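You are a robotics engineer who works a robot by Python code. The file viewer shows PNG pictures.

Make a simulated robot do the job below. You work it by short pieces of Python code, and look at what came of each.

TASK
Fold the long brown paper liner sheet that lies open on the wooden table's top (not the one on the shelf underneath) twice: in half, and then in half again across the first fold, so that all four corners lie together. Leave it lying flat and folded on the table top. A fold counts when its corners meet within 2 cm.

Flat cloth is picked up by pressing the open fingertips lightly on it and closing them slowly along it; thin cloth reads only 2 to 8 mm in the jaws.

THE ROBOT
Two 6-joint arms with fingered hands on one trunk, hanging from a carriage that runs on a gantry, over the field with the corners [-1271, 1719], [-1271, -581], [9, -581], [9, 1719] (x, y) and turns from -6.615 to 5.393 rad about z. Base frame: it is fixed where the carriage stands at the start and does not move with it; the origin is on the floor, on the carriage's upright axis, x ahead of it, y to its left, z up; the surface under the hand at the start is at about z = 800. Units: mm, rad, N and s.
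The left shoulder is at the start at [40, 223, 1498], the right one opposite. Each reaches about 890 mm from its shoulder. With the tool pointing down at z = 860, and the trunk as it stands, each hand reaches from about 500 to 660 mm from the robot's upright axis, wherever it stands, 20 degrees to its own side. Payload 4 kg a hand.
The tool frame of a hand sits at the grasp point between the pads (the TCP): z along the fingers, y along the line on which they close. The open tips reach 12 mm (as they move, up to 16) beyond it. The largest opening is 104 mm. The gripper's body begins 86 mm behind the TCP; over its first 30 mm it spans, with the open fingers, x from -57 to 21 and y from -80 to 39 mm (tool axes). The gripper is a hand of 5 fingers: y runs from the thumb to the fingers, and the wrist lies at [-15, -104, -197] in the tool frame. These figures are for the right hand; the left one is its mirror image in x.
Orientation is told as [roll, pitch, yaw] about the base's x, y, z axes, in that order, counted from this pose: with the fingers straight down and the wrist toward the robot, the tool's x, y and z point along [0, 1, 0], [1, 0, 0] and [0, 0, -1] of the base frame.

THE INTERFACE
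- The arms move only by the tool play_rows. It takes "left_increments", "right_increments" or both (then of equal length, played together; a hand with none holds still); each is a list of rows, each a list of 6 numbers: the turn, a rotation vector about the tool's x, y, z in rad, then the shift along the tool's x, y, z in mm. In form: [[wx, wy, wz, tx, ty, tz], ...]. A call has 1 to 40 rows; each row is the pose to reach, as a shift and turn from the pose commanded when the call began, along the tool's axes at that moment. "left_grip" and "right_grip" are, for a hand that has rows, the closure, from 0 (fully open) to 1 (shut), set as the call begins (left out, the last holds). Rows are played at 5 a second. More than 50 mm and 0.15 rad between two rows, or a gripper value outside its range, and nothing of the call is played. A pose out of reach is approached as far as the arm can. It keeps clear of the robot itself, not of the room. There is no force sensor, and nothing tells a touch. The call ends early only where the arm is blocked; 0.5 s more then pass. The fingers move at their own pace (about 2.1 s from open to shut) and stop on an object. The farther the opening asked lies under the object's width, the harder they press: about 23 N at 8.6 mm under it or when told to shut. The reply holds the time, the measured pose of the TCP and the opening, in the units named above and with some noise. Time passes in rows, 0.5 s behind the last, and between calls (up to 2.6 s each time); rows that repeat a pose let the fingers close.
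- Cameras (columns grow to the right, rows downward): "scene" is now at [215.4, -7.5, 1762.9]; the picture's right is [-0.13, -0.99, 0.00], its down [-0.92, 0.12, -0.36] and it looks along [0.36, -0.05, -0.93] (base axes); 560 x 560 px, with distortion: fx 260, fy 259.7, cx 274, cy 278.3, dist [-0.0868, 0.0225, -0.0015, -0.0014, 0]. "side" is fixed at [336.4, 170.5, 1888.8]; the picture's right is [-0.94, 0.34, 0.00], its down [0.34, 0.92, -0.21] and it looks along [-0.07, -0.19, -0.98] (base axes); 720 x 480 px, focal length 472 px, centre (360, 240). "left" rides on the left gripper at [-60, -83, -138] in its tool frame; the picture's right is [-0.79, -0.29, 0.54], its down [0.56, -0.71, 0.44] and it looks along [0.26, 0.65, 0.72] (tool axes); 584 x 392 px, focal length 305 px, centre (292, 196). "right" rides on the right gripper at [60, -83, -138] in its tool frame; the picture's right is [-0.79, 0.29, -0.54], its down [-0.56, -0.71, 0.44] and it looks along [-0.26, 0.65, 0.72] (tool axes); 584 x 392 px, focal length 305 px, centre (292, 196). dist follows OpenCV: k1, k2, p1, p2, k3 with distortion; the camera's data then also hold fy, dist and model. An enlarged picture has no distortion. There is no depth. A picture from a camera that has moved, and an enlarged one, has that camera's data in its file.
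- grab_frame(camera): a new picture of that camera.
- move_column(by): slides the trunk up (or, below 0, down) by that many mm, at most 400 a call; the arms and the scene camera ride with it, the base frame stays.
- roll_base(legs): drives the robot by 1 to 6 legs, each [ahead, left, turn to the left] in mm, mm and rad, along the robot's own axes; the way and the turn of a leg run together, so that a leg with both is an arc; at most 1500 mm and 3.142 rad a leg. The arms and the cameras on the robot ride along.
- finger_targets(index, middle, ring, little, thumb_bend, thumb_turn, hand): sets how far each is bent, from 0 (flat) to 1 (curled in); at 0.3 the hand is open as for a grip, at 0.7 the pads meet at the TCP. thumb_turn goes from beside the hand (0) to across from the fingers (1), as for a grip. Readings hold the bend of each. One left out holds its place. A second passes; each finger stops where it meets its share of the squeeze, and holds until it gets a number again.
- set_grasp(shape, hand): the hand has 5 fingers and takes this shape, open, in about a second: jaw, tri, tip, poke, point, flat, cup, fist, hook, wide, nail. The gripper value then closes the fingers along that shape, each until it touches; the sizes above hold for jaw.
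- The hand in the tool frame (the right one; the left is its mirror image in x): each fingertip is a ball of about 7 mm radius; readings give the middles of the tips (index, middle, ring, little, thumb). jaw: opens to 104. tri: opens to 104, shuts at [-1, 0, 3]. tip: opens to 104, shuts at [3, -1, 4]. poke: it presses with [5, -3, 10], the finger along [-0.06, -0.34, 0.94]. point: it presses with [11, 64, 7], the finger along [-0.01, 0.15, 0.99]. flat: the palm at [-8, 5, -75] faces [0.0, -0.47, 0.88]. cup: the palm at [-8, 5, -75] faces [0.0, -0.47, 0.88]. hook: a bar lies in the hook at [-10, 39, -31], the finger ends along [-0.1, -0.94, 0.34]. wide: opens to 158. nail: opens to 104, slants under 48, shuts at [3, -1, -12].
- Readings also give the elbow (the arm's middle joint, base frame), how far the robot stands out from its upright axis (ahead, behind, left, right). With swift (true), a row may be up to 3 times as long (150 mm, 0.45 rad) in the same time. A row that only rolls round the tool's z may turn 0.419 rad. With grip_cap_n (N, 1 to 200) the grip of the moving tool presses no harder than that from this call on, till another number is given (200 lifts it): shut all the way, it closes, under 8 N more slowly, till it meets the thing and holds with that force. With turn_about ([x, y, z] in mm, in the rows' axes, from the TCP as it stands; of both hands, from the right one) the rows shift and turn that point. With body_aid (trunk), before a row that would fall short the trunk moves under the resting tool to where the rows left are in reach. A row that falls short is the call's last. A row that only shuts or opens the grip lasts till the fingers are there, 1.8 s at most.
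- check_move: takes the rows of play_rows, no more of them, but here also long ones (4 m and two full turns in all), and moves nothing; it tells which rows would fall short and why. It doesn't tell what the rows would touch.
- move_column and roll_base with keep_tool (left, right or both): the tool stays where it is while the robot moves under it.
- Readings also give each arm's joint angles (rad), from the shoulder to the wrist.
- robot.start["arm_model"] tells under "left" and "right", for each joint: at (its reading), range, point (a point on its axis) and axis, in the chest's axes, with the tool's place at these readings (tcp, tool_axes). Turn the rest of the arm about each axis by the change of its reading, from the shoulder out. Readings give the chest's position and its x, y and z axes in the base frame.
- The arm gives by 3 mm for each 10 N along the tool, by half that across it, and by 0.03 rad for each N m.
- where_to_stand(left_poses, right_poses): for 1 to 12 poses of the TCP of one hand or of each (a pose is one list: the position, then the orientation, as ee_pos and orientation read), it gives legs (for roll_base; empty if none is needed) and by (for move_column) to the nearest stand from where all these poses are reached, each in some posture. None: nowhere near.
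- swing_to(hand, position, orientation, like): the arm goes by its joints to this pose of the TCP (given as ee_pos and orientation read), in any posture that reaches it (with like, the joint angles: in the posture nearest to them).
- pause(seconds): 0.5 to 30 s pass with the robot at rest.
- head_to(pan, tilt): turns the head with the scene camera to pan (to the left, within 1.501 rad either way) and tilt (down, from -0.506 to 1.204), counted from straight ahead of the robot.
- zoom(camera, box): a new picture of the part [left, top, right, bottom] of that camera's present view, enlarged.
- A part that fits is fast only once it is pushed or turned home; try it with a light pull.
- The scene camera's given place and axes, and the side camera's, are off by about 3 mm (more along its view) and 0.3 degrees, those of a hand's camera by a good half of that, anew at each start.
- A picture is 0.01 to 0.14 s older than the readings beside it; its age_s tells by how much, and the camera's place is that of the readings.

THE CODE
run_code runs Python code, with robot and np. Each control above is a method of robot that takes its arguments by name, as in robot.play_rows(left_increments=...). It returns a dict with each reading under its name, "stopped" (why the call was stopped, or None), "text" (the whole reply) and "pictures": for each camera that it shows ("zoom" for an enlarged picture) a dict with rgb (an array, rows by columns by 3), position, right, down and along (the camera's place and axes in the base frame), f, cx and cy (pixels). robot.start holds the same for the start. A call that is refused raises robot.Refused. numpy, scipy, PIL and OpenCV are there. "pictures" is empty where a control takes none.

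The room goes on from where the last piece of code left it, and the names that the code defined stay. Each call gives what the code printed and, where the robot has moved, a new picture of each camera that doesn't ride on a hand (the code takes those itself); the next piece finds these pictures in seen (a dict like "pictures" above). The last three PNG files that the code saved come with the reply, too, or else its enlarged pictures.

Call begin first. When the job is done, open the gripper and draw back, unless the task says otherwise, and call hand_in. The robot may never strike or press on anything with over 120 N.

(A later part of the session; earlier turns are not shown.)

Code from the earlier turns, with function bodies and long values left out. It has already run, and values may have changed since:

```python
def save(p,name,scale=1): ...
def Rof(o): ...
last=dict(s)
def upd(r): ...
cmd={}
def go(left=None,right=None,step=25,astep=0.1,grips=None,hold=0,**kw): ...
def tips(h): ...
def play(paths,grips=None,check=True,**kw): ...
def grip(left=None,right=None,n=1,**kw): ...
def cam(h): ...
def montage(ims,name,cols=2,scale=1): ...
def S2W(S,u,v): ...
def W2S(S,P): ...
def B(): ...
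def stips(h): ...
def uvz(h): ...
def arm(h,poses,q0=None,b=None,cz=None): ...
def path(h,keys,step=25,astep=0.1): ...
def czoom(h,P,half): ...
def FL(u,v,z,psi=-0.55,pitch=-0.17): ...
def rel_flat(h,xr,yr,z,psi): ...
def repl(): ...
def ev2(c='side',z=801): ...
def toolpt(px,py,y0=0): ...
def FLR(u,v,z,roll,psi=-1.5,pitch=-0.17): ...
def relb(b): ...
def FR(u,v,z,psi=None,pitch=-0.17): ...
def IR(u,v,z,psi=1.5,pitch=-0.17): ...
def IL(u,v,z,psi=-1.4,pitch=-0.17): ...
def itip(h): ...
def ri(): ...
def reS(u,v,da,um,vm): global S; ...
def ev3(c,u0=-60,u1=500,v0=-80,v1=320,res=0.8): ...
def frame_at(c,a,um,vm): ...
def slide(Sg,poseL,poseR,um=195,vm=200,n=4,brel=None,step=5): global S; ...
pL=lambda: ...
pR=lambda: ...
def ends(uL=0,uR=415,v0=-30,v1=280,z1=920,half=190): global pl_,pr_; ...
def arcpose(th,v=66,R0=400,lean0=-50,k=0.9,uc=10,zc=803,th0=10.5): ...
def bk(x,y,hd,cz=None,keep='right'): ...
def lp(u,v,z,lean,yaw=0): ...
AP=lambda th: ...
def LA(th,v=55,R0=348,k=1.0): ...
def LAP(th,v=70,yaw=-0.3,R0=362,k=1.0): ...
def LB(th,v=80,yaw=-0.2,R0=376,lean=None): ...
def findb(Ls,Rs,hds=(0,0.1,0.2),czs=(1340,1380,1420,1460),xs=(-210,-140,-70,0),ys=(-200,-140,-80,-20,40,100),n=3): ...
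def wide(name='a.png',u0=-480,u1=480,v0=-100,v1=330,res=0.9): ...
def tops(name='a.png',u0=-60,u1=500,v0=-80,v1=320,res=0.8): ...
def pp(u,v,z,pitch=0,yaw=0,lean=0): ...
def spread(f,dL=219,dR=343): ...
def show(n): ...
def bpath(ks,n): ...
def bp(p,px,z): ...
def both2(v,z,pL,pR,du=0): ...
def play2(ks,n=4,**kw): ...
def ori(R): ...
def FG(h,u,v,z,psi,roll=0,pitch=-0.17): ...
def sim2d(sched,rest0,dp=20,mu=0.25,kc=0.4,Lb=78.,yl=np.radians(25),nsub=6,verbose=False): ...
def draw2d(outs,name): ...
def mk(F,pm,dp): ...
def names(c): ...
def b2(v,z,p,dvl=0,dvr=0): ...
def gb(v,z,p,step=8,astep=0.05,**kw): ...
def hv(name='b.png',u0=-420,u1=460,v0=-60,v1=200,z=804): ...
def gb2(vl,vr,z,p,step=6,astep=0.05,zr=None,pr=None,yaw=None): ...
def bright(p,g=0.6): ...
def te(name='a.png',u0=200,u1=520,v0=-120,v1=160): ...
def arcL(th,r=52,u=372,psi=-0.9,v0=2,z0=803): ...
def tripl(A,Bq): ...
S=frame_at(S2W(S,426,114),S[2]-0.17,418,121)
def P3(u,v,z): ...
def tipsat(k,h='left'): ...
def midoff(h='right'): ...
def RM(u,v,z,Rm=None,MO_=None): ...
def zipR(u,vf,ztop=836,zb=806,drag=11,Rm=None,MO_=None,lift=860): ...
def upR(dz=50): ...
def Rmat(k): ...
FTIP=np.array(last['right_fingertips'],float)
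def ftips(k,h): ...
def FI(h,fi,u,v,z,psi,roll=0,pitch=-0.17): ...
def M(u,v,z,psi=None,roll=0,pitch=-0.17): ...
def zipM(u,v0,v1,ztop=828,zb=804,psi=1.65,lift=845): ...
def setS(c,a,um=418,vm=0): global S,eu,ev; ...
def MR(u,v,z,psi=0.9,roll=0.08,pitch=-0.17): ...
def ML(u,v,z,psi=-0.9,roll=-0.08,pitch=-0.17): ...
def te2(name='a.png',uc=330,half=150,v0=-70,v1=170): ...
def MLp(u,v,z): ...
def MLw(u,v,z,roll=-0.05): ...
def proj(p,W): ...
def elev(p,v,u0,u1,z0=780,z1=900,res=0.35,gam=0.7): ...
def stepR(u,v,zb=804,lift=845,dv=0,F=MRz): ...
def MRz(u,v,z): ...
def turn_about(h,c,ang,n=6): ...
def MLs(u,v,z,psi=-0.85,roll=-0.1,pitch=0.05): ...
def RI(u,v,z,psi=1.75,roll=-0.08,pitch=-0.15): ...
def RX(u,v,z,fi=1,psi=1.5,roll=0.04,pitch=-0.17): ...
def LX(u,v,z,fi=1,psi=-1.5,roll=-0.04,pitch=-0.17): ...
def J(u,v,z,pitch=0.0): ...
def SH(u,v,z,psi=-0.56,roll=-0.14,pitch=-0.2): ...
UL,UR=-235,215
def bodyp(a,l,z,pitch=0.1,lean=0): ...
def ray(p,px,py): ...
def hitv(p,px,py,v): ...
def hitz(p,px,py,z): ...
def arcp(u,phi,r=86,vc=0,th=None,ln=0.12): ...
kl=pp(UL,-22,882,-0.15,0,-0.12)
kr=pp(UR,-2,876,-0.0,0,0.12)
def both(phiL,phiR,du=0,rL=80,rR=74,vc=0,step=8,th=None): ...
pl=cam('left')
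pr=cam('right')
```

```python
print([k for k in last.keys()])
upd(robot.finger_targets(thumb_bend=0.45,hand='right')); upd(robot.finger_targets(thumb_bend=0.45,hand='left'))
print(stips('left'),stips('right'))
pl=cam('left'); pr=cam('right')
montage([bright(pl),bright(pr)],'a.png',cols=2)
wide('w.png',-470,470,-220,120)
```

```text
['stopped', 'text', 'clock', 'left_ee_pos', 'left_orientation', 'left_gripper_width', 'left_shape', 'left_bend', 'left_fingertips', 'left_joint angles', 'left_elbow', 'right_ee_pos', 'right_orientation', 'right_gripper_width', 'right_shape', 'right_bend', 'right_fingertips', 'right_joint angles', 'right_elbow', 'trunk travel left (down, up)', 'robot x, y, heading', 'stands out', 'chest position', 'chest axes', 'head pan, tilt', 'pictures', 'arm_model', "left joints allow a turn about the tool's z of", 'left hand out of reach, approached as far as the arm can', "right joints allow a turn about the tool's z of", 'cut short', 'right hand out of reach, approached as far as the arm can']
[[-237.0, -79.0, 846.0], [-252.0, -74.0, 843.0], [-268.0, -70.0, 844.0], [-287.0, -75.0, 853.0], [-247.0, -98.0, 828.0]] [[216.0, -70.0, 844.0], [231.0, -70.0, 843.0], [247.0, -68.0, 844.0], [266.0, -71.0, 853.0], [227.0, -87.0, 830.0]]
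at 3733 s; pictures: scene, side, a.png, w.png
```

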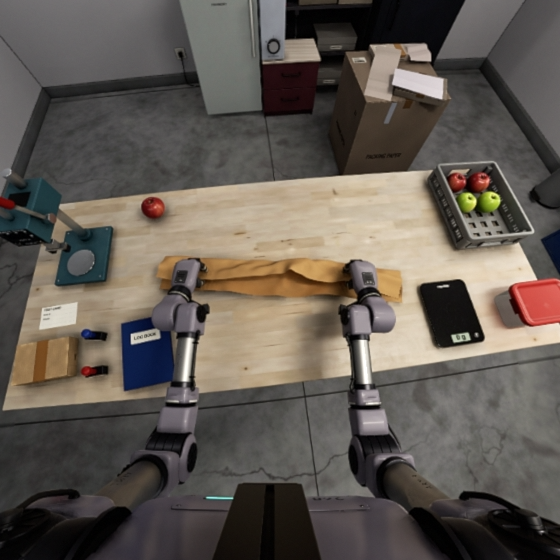

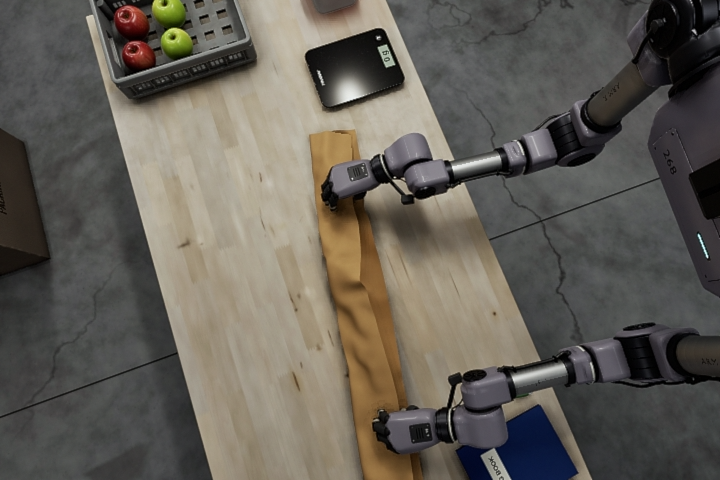

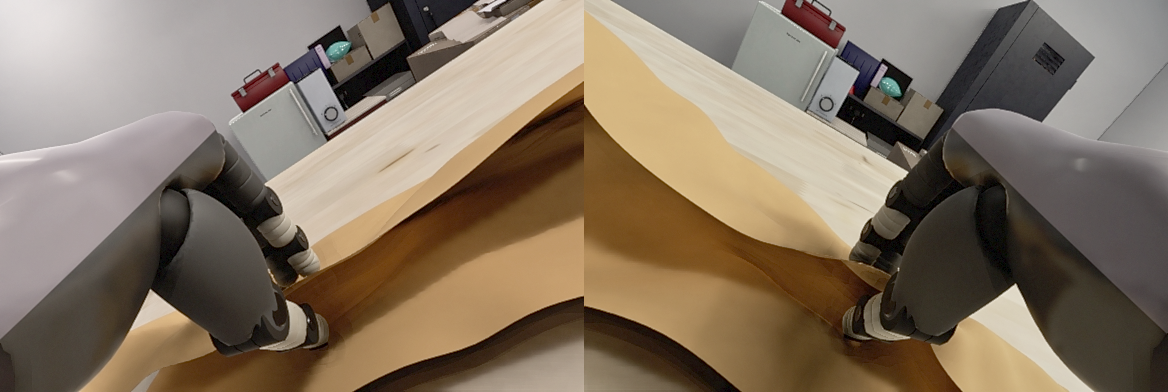

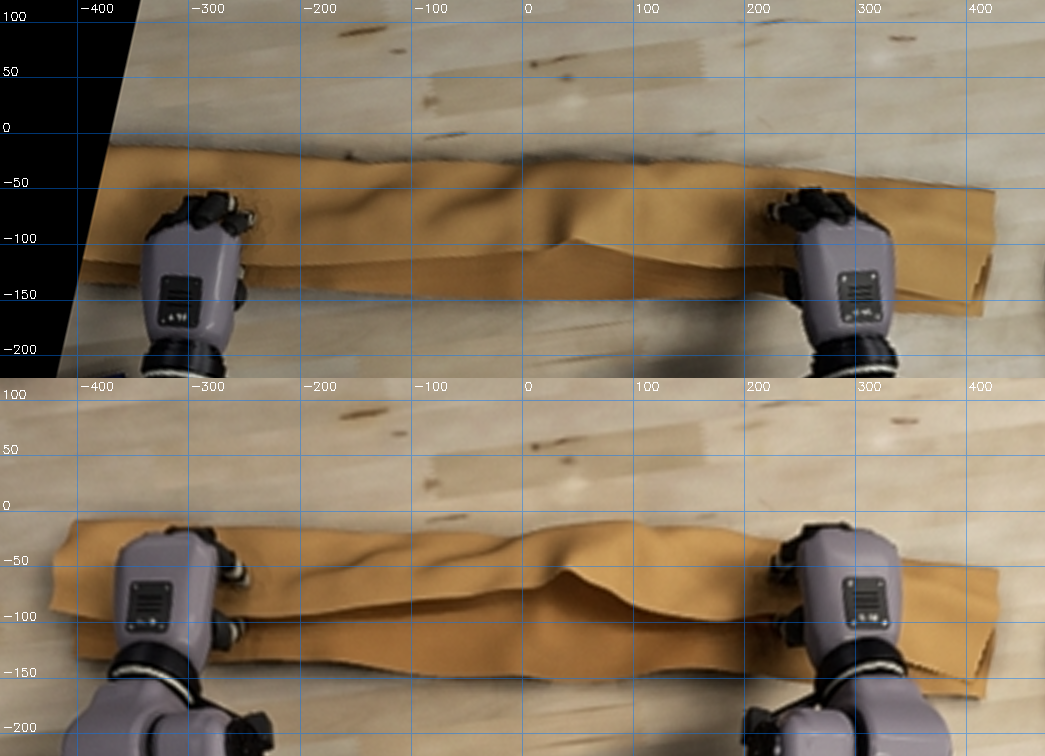

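```python
print(last['left_bend'],last['right_bend']); print(last['left_fingertips'])
def toff(h,fi=1):
    P=np.array(last[h+'_ee_pos']); Rm=Rof(last[h+'_orientation']); return Rm.T@(np.array(tips(h)[fi])-P)
print(toff('left').round(1),toff('right').round(1))
def JF(h,u,v,z,pitch=-0.15,yaw=0,lean=None,off=None,fi=1):
    lean=(0.12 if h=='right' else -0.12) if lean is None else lean
    k=pp(u,v,z,pitch,yaw,lean); off=toff(h,fi) if off is None else off
    return (k[0]-k[1]@off,k[1])
oL,oR=toff('left'),toff('right')
upd(robot.finger_targets(thumb_bend=0.33,hand='right')); upd(robot.finger_targets(thumb_bend=0.33,hand='left'))
print(stips('left'),stips('right'))
go(left=JF('left',-255,-80,838,-0.2,off=oL),right=JF('right',235,-76,838,-0.2,off=oR),step=5,astep=0.05)
go(left=JF('left',-257,-88,826,-0.1,off=oL),right=JF('right',237,-80,826,-0.1,off=oR),step=4,astep=0.05,hold=1)
print(stips('left'),stips('right'))
pl=cam('left'); pr=cam('right')
montage([bright(pl),bright(pr)],'a.png',cols=2)
wide('w.png',-470,470,-220,120)
```

```text
[0.73, 0.73, 0.72, 0.72, 0.7, 1.0] [0.73, 0.73, 0.72, 0.72, 0.7, 1.0]
[[-5.5, -6.2, -0.4], [9.9, -3.0, 2.3], [25.9, 0.4, 1.1], [43.5, 0.6, -11.4], [4.9, -31.9, 3.6]]
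[ 9.9 -3.   2.3] [-10.1  -2.9   1.8]
[[-237.0, -79.0, 846.0], [-252.0, -74.0, 843.0], [-268.0, -70.0, 844.0], [-287.0, -75.0, 853.0], [-250.0, -110.0, 821.0]] [[217.0, -71.0, 845.0], [231.0, -70.0, 844.0], [247.0, -68.0, 845.0], [266.0, -71.0, 854.0], [232.0, -115.0, 819.0]]
[[-242.0, -91.0, 829.0], [-257.0, -87.0, 825.0], [-273.0, -84.0, 825.0], [-292.0, -84.0, 835.0], [-254.0, -131.0, 821.0]] [[223.0, -79.0, 827.0], [237.0, -79.0, 825.0], [253.0, -77.0, 825.0], [272.0, -76.0, 835.0], [238.0, -130.0, 820.0]]
at 3740 s; pictures: scene, side, a.png, w.png
```

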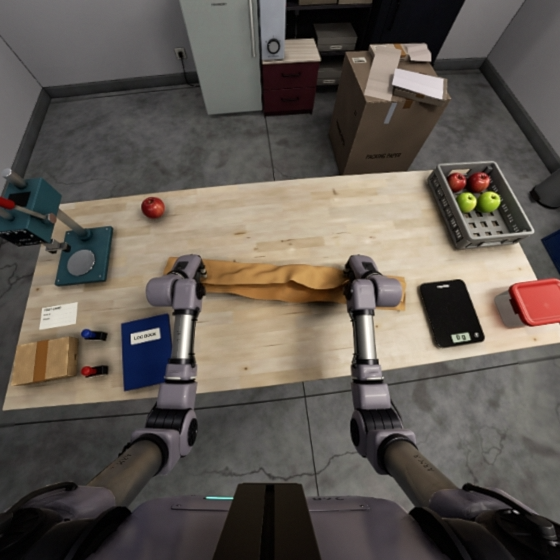

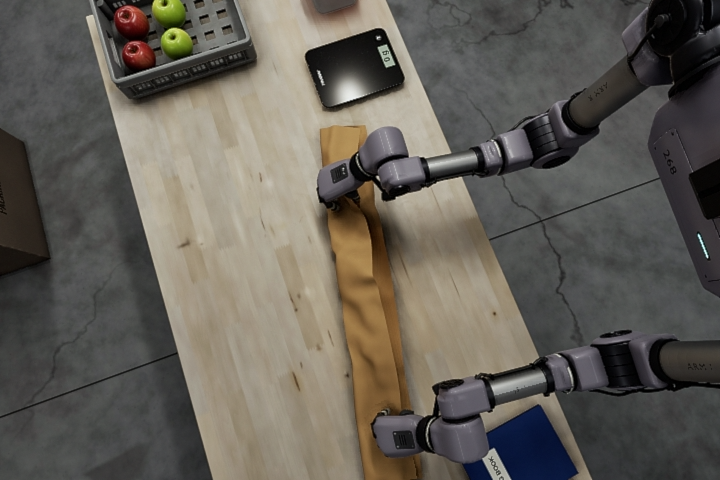

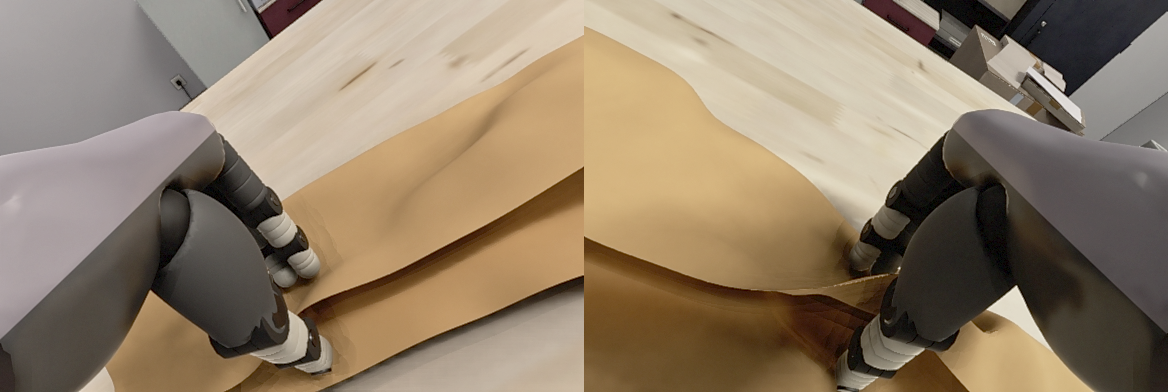

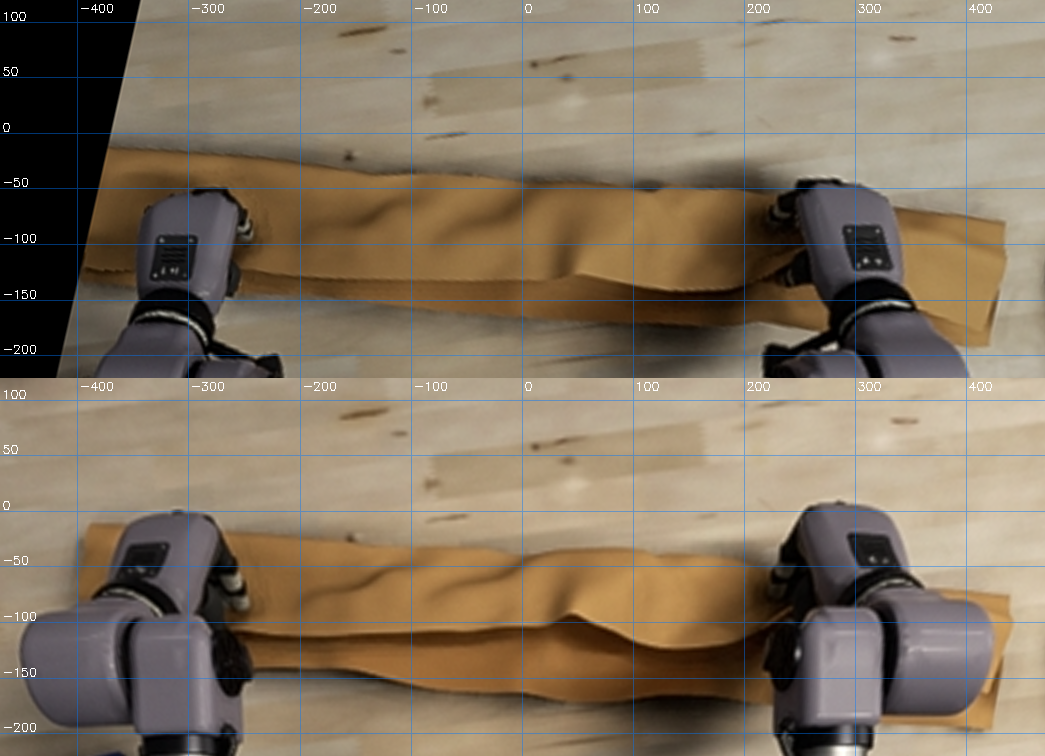

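```python
upd(robot.finger_targets(thumb_bend=0.1,hand='right')); upd(robot.finger_targets(thumb_bend=0.1,hand='left'))
print(stips('left'),stips('right'))
wide('w0.png',-470,470,-240,100)
go(right=JF('right',237,-80,850,-0.1,off=oR),step=6)
go(right=JF('right',237,-70,950,-0.1,off=oR),step=14,hold=1)
pl=cam('left'); pr=cam('right')
montage([bright(pl),bright(pr)],'a.png',cols=2)
wide('w.png',-470,470,-240,100)
```

```text
[[-242.0, -91.0, 829.0], [-256.0, -87.0, 825.0], [-273.0, -84.0, 825.0], [-292.0, -84.0, 835.0], [-258.0, -153.0, 825.0]] [[223.0, -79.0, 827.0], [237.0, -79.0, 825.0], [254.0, -77.0, 826.0], [272.0, -76.0, 835.0], [242.0, -148.0, 826.0]]
at 3747 s; pictures: scene, side, w0.png, a.png, w.png
```

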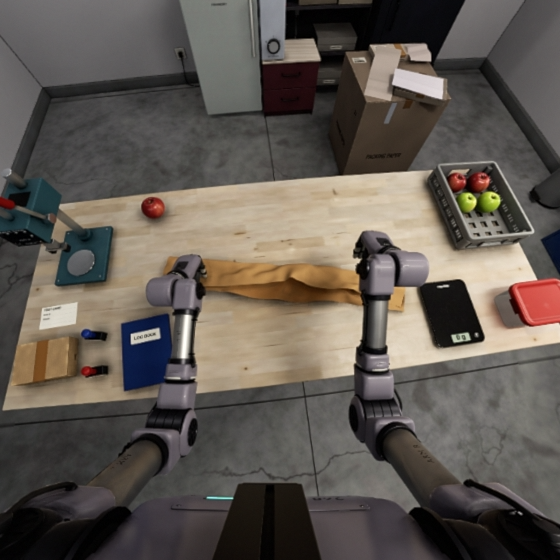

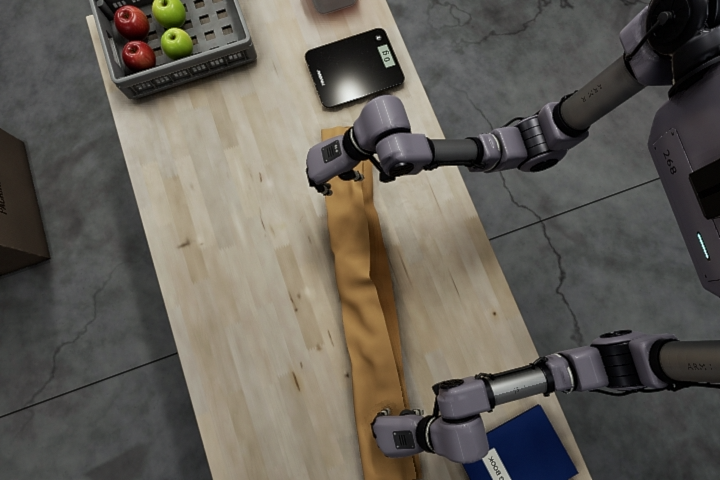

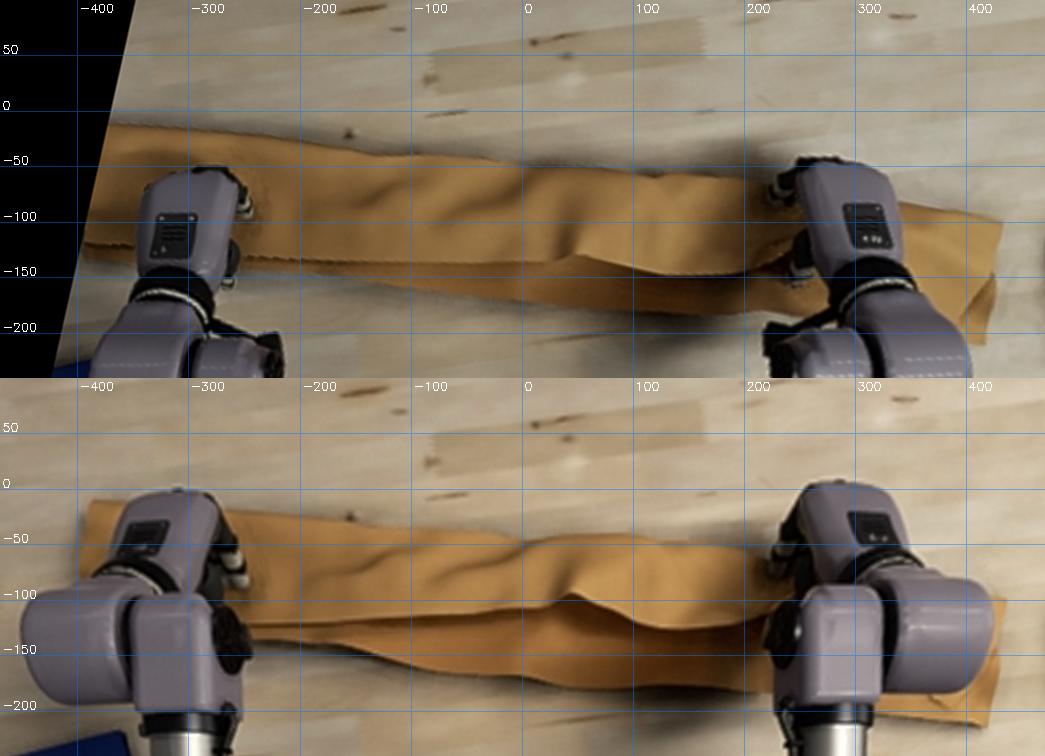

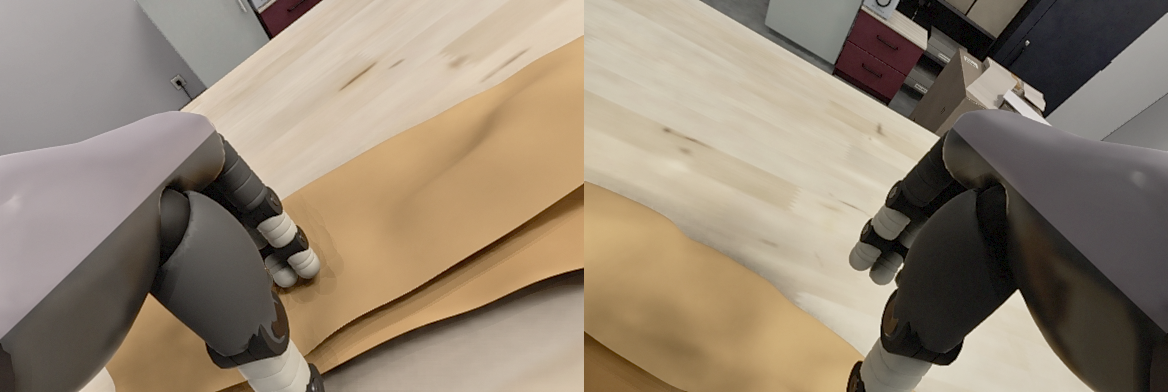

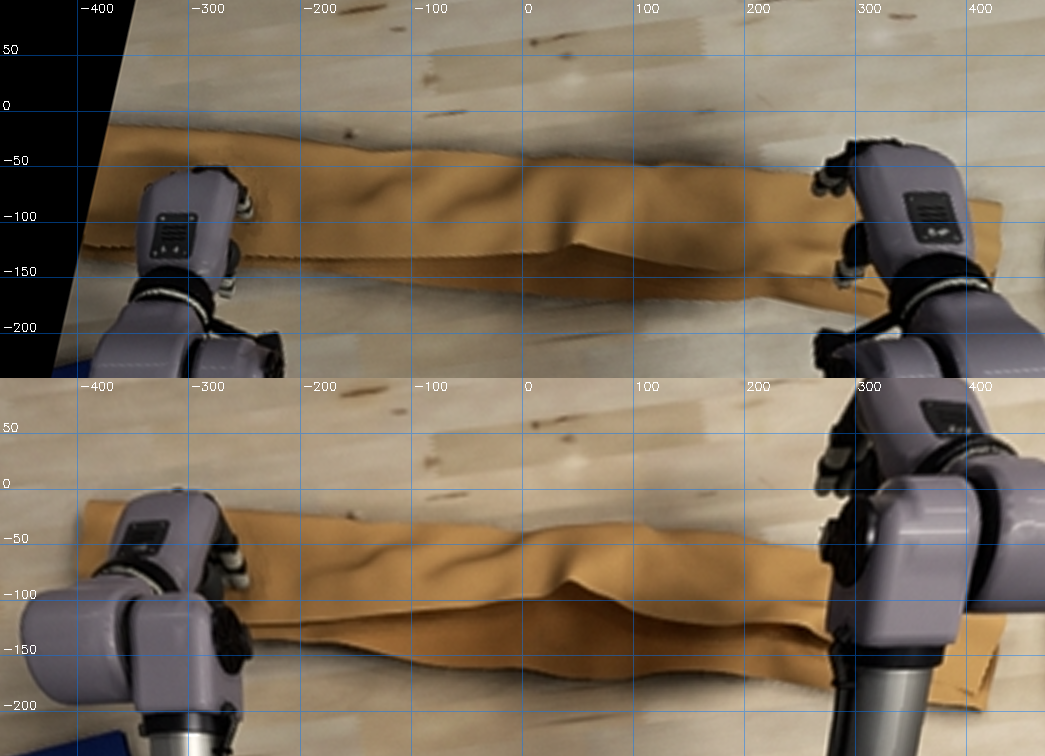

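```python
setS(S2W(S,0,-43),-0.205,0,0); print(S,stips('left'))
go(right=pp(260,-60,990,-0.1,0.2,0.1),step=20)
upd(robot.set_grasp(shape='flat',hand='right')); grip(right=0.4,n=3,grip_cap_n=200)
print(last['right_fingertips'],FTIP.round(0).tolist(),last['left_bend'],stips('left'))
print(ftips(MRz(0,0,807),'right').round(0))
Rs=[MRz(u,-14,806) for u in (230,120,40,-40,-100)]
print(arm('right',Rs).round(2))
findb([cmd['left']],Rs[:4],hds=(-0.2,-0.1,0,0.1),czs=(1360,1400),xs=(-260,-220,-170,-115),ys=(100,140,180,220,260),n=6)
```

```text
[348.363  80.574  -0.205] [[-237.0, -66.0, 829.0], [-252.0, -63.0, 825.0], [-269.0, -61.0, 825.0], [-288.0, -63.0, 835.0], [-249.0, -133.0, 826.0]]
[[14.8, 95.3, -24.5], [-10.3, 106.4, -20.3], [-34.3, 97.5, -23.7], [-58.9, 74.8, -36.1], [40.8, 56.6, -46.9]] [[14.0, 96.0, -24.0], [-10.0, 106.0, -20.0], [-34.0, 97.0, -25.0], [-59.0, 74.0, -36.0], [40.0, 56.0, -47.0]] [0.73, 0.73, 0.72, 0.72, 0.07, 1.0] [[-238.0, -65.0, 830.0], [-253.0, -63.0, 826.0], [-269.0, -61.0, 825.0], [-288.0, -63.0, 836.0], [-250.0, -133.0, 827.0]]
[[ -5. -26. 813.]
 [  0.   0. 807.]
 [ 22.  14. 807.]
 [ 57.  20. 811.]
 [ 17. -69. 832.]]
[[ 0.    0.31  0.79  0.14  0.39  0.    1.3   1.18 -1.15 -1.13]
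 [ 0.    0.37  0.54  0.12  0.14  0.    1.42  0.89 -1.15 -1.01]
 [ 0.    0.4   0.35  0.13 -0.05  0.    1.41  0.69 -1.13 -0.98]
 [ 0.    0.4   0.17  0.16 -0.23  0.    1.33  0.52 -1.07 -0.97]
 [ 0.    0.39  0.06  0.2  -0.34  0.    1.23  0.4  -0.99 -0.96]]
(-0.02, -0.1, 1400, -260, 180, [0.0, 0.37, 0.33, -0.07, 1.26, 1073.98, -0.76], [0.0, 0.16, 0.26, -0.14, 0.82, 1080.43, -0.92])
(-0.02, 0, 1400, -260, 140, [0.0, 0.37, 0.32, -0.08, 1.17, 1083.39, -0.76], [0.0, 0.25, 0.26, -0.14, 1.1, 1067.98, -0.88])
(-0.02, 0.1, 1400, -260, 100, [0.0, 0.34, 0.31, -0.09, 1.05, 1097.4, -0.76], [0.0, 0.27, 0.26, -0.14, 1.18, 1060.97, -0.83])
(-0.03, -0.2, 1400, -220, 220, [0.0, 0.38, 0.31, -0.09, 1.46, 1059.79, -0.77], [0.0, 0.12, 0.25, -0.15, 0.69, 1077.19, -1.02])
(-0.03, -0.2, 1400, -170, 220, [0.0, 0.39, 0.27, -0.13, 1.62, 1057.32, -0.79], [0.0, 0.23, 0.26, -0.15, 1.02, 1061.25, -1.08])
(-0.03, -0.1, 1400, -220, 180, [0.0, 0.39, 0.32, -0.09, 1.42, 1063.11, -0.79], [0.0, 0.24, 0.25, -0.15, 1.06, 1065.18, -0.98])
at 3755 s; pictures: scene, side
```

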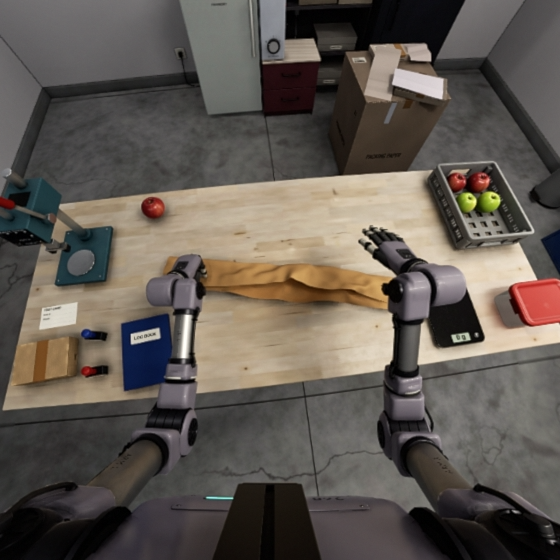

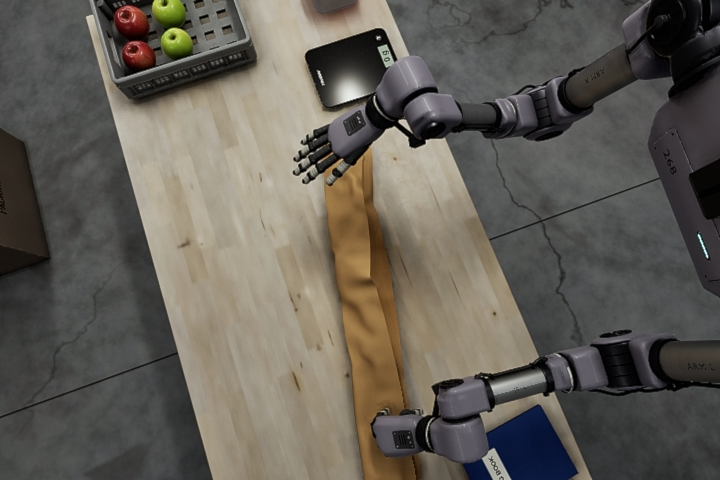

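```python
go(right=MRz(330,-10,960),step=20,astep=0.1)
wide('w.png',-440,440,-170,60,res=0.8)
pl=cam('left'); pr=cam('right')
montage([bright(pl),bright(pr)],'a.png',cols=2)
```

```text
at 3757 s; pictures: scene, side, w.png, a.png
```

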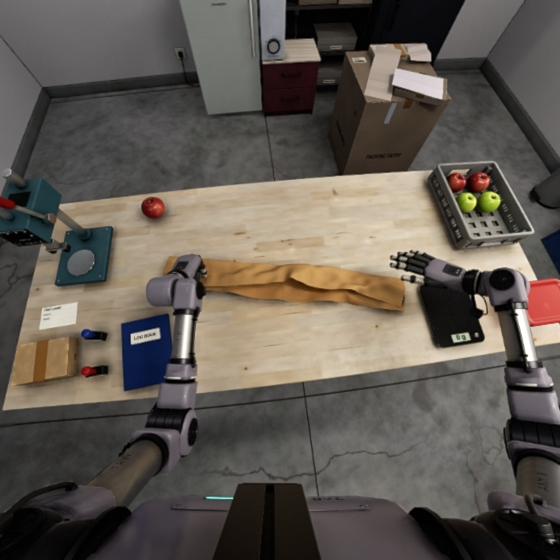

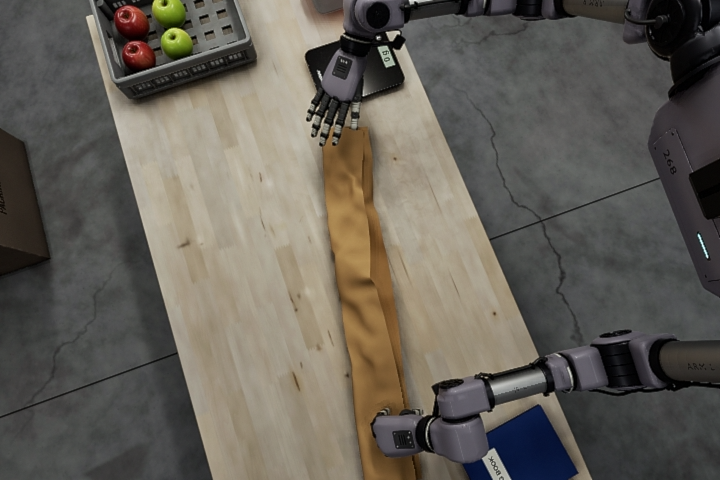

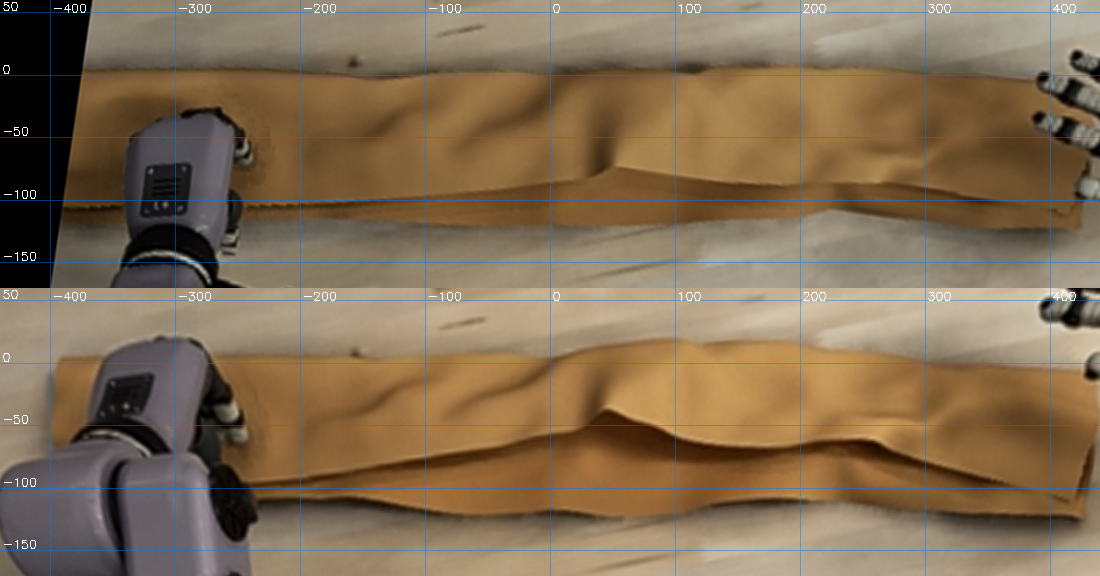

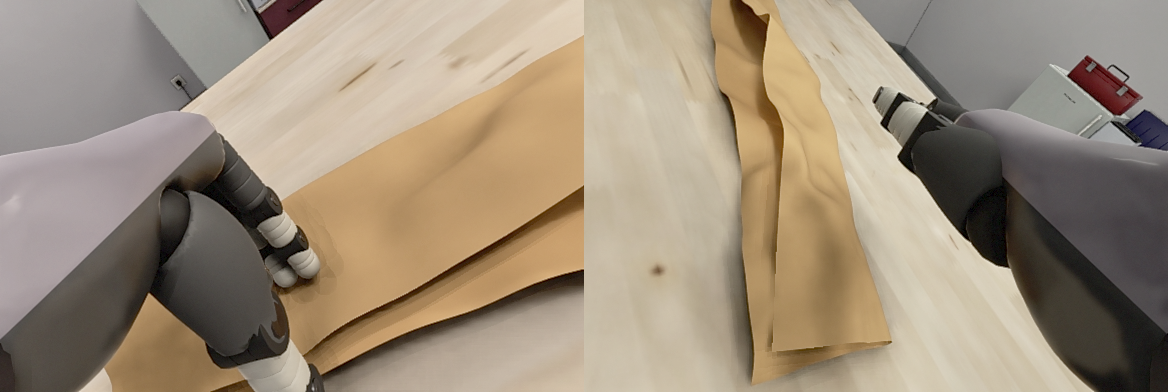

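```python
def zipR(u,vc=3,zb=806,lift=872,F=MRz,drag=12,dv=-27):
    c=ftips(cmd['right'],'right')[1]
    ks=[]
    if c[2]<lift: ks+=[F(c[0],c[1]+2,min(lift,c[2]+22)),F(c[0],c[1]+drag,lift)]
    ks+=[F(u,vc+dv+drag,lift)]
    play({'right':path('right',ks,step=16)})
    play({'right':path('right',[F(u,vc+dv+drag*0.3,830)],step=9)+[]})
    play({'right':path('right',[F(u,vc+dv,814),F(u,vc+dv,zb)],step=5)})
    return stips('right')
def look(u0=-440,u1=440,res=0.8,v0=-170,v1=60):
    wide('w.png',u0,u1,v0,v1,res=res)
    pl=cam('left'); pr=cam('right')
    montage([bright(pl),bright(pr)],'a.png',cols=2)
print(zipR(260,4)); 
print(zipR(225,4)); look()
```

```text
[[253.0, -47.0, 816.0], [259.0, -22.0, 811.0], [281.0, -6.0, 808.0], [316.0, -1.0, 812.0], [275.0, -92.0, 833.0]]
[[220.0, -47.0, 814.0], [225.0, -21.0, 809.0], [247.0, -5.0, 809.0], [282.0, -0.0, 811.0], [241.0, -91.0, 832.0]]
at 3769 s; pictures: scene, side, w.png, a.png
```

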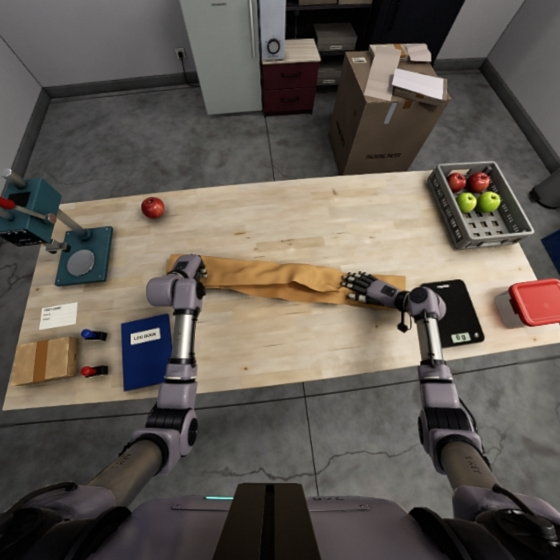

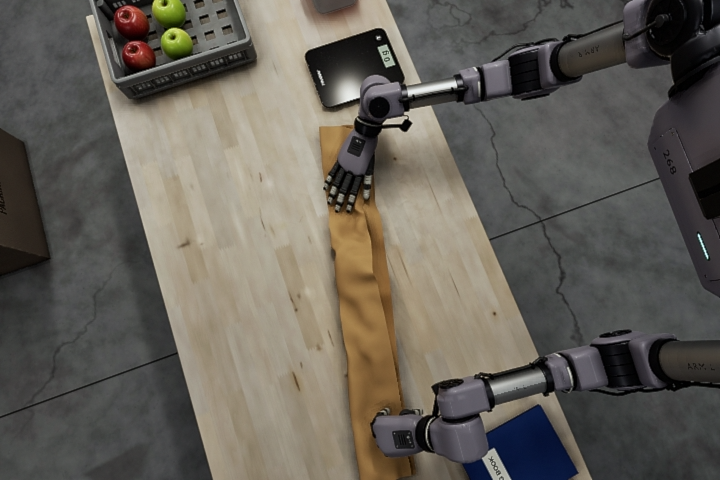

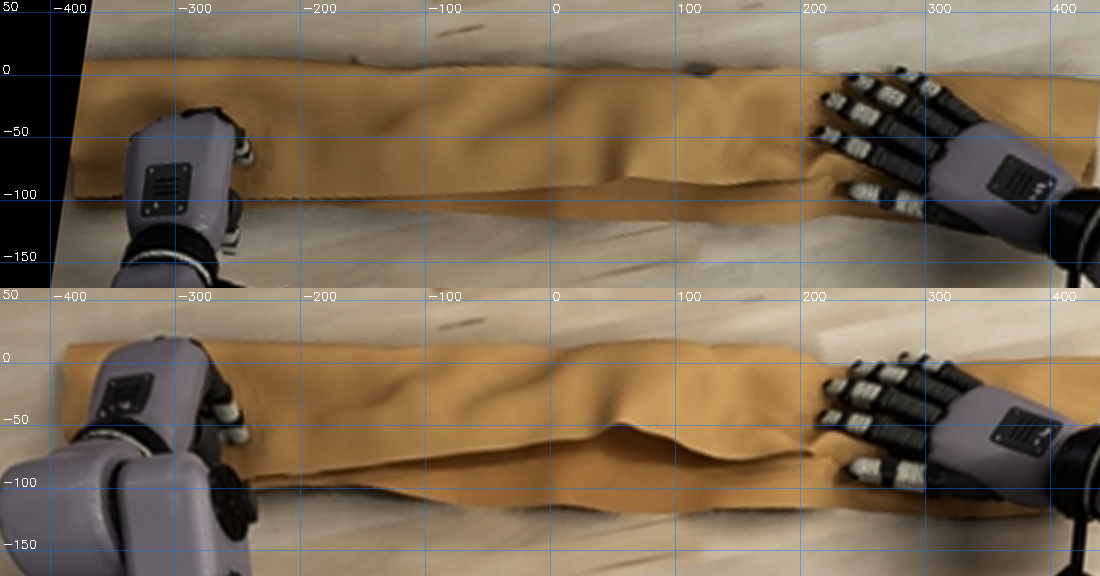

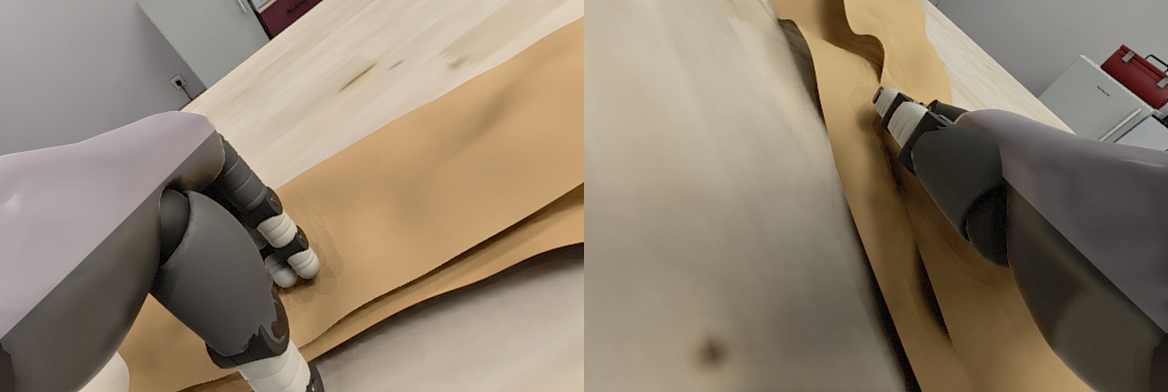

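```python
def lift(h,F,z=885,dv=0,step=14):
    c=ftips(cmd[h],h)[1]
    play({h:path(h,[F(c[0],c[1],c[2]+15),F(c[0],c[1]+dv,z)],step=step)})
lift('right',MRz,890,-10)
look()
```

```text
at 3772 s; pictures: scene, side, w.png, a.png
```

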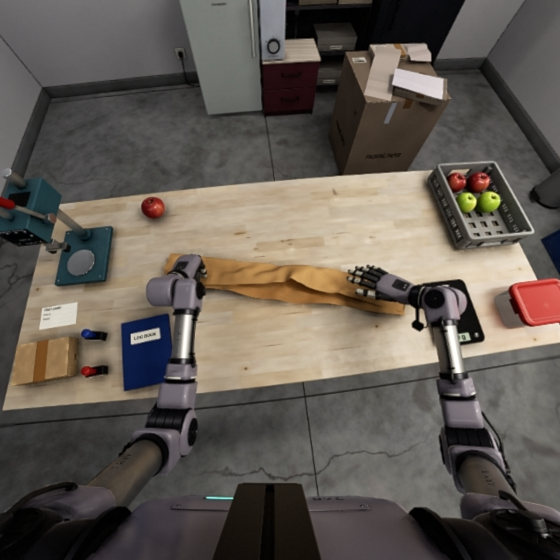

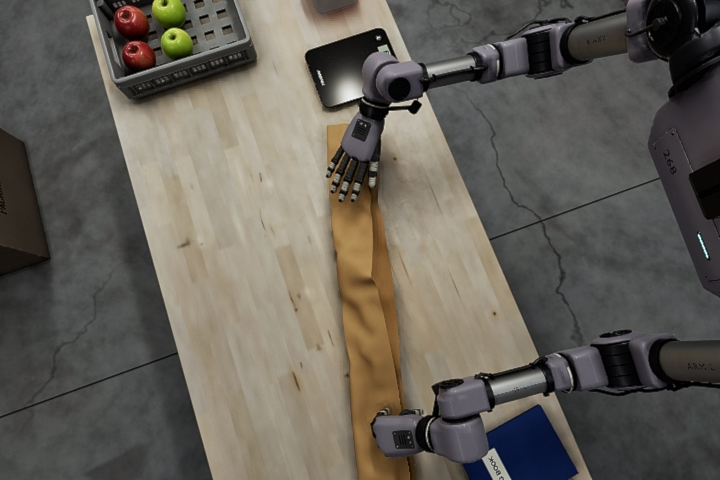

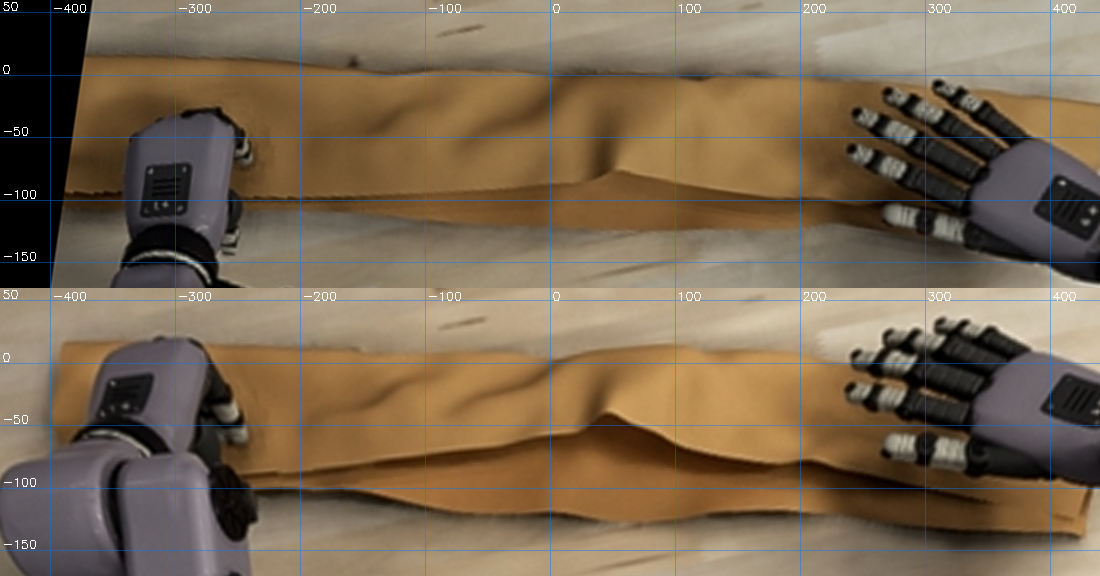

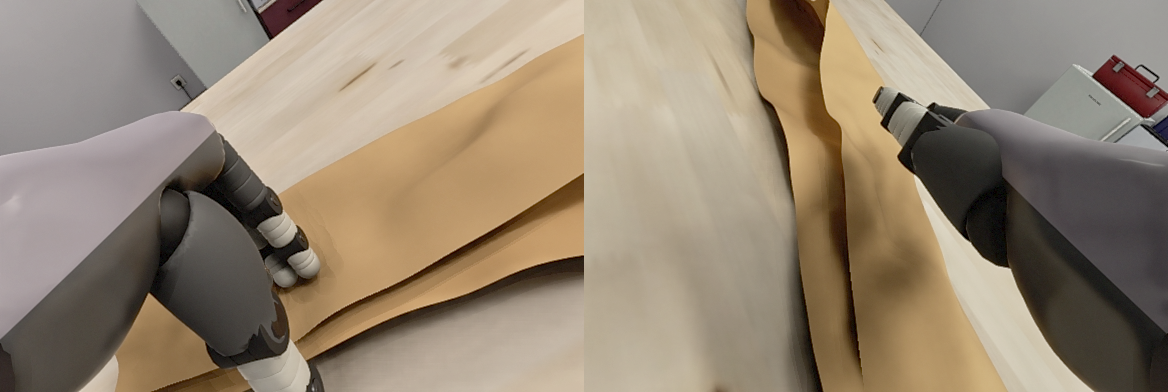

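```python
go(right=MRz(420,20,930),step=20,astep=0.1)
pr=cam('right'); save(pr,'b.png',1.6)
print(np.r_[W2S(S,pr['position']),pr['position'][2]].round(0))
go(right=MRz(420,80,990),step=20,astep=0.1)
te2('a.png',300,160,-170,40)
```

```text
[ 556. -145. 1023.]
at 3777 s; pictures: scene, side, b.png, a.png
```

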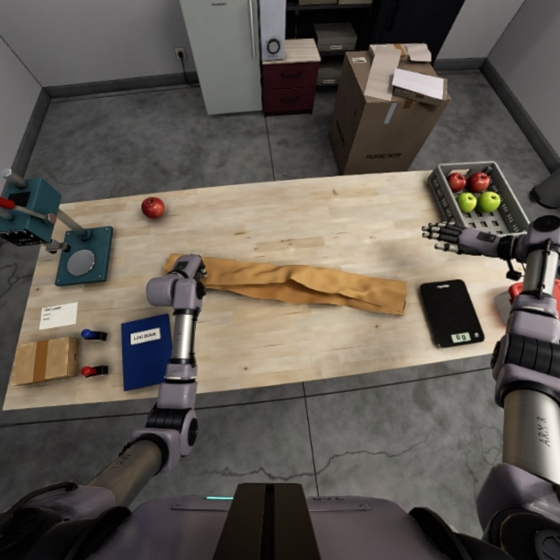

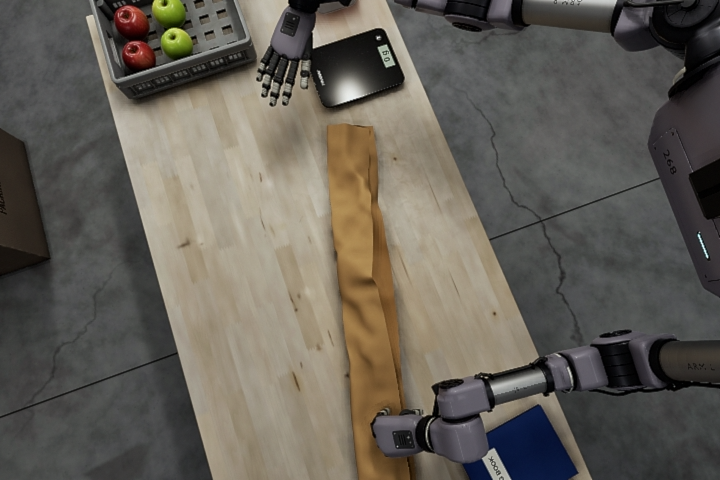

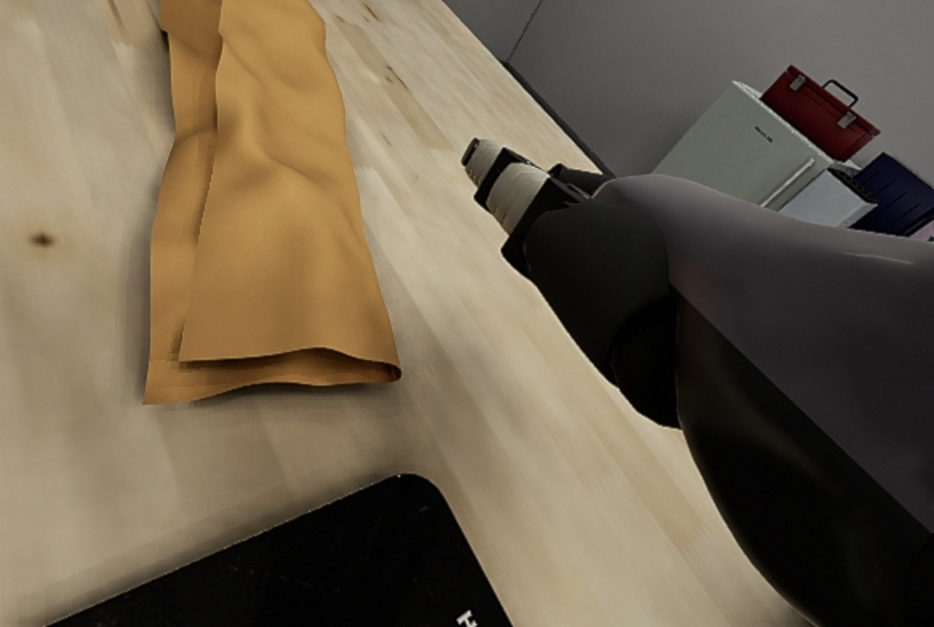

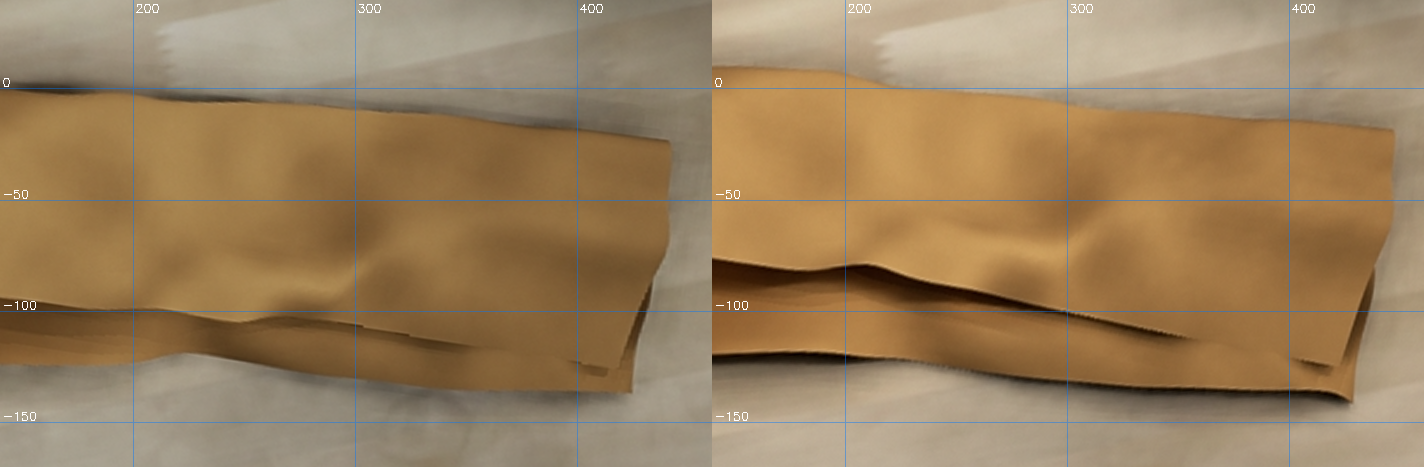

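```python
go(right=MRz(240,-10,900),step=20)
print(zipR(205,-2,drag=10,dv=-22)); 
print(zipR(180,0,drag=10,dv=-22)); look(-300,440,0.7)
```

```text
[[200.0, -51.0, 813.0], [205.0, -24.0, 808.0], [229.0, -9.0, 807.0], [262.0, -3.0, 811.0], [221.0, -94.0, 832.0]]
[[175.0, -48.0, 815.0], [180.0, -22.0, 810.0], [203.0, -7.0, 807.0], [238.0, -1.0, 811.0], [196.0, -93.0, 832.0]]
at 3791 s; pictures: scene, side, w.png, a.png
```

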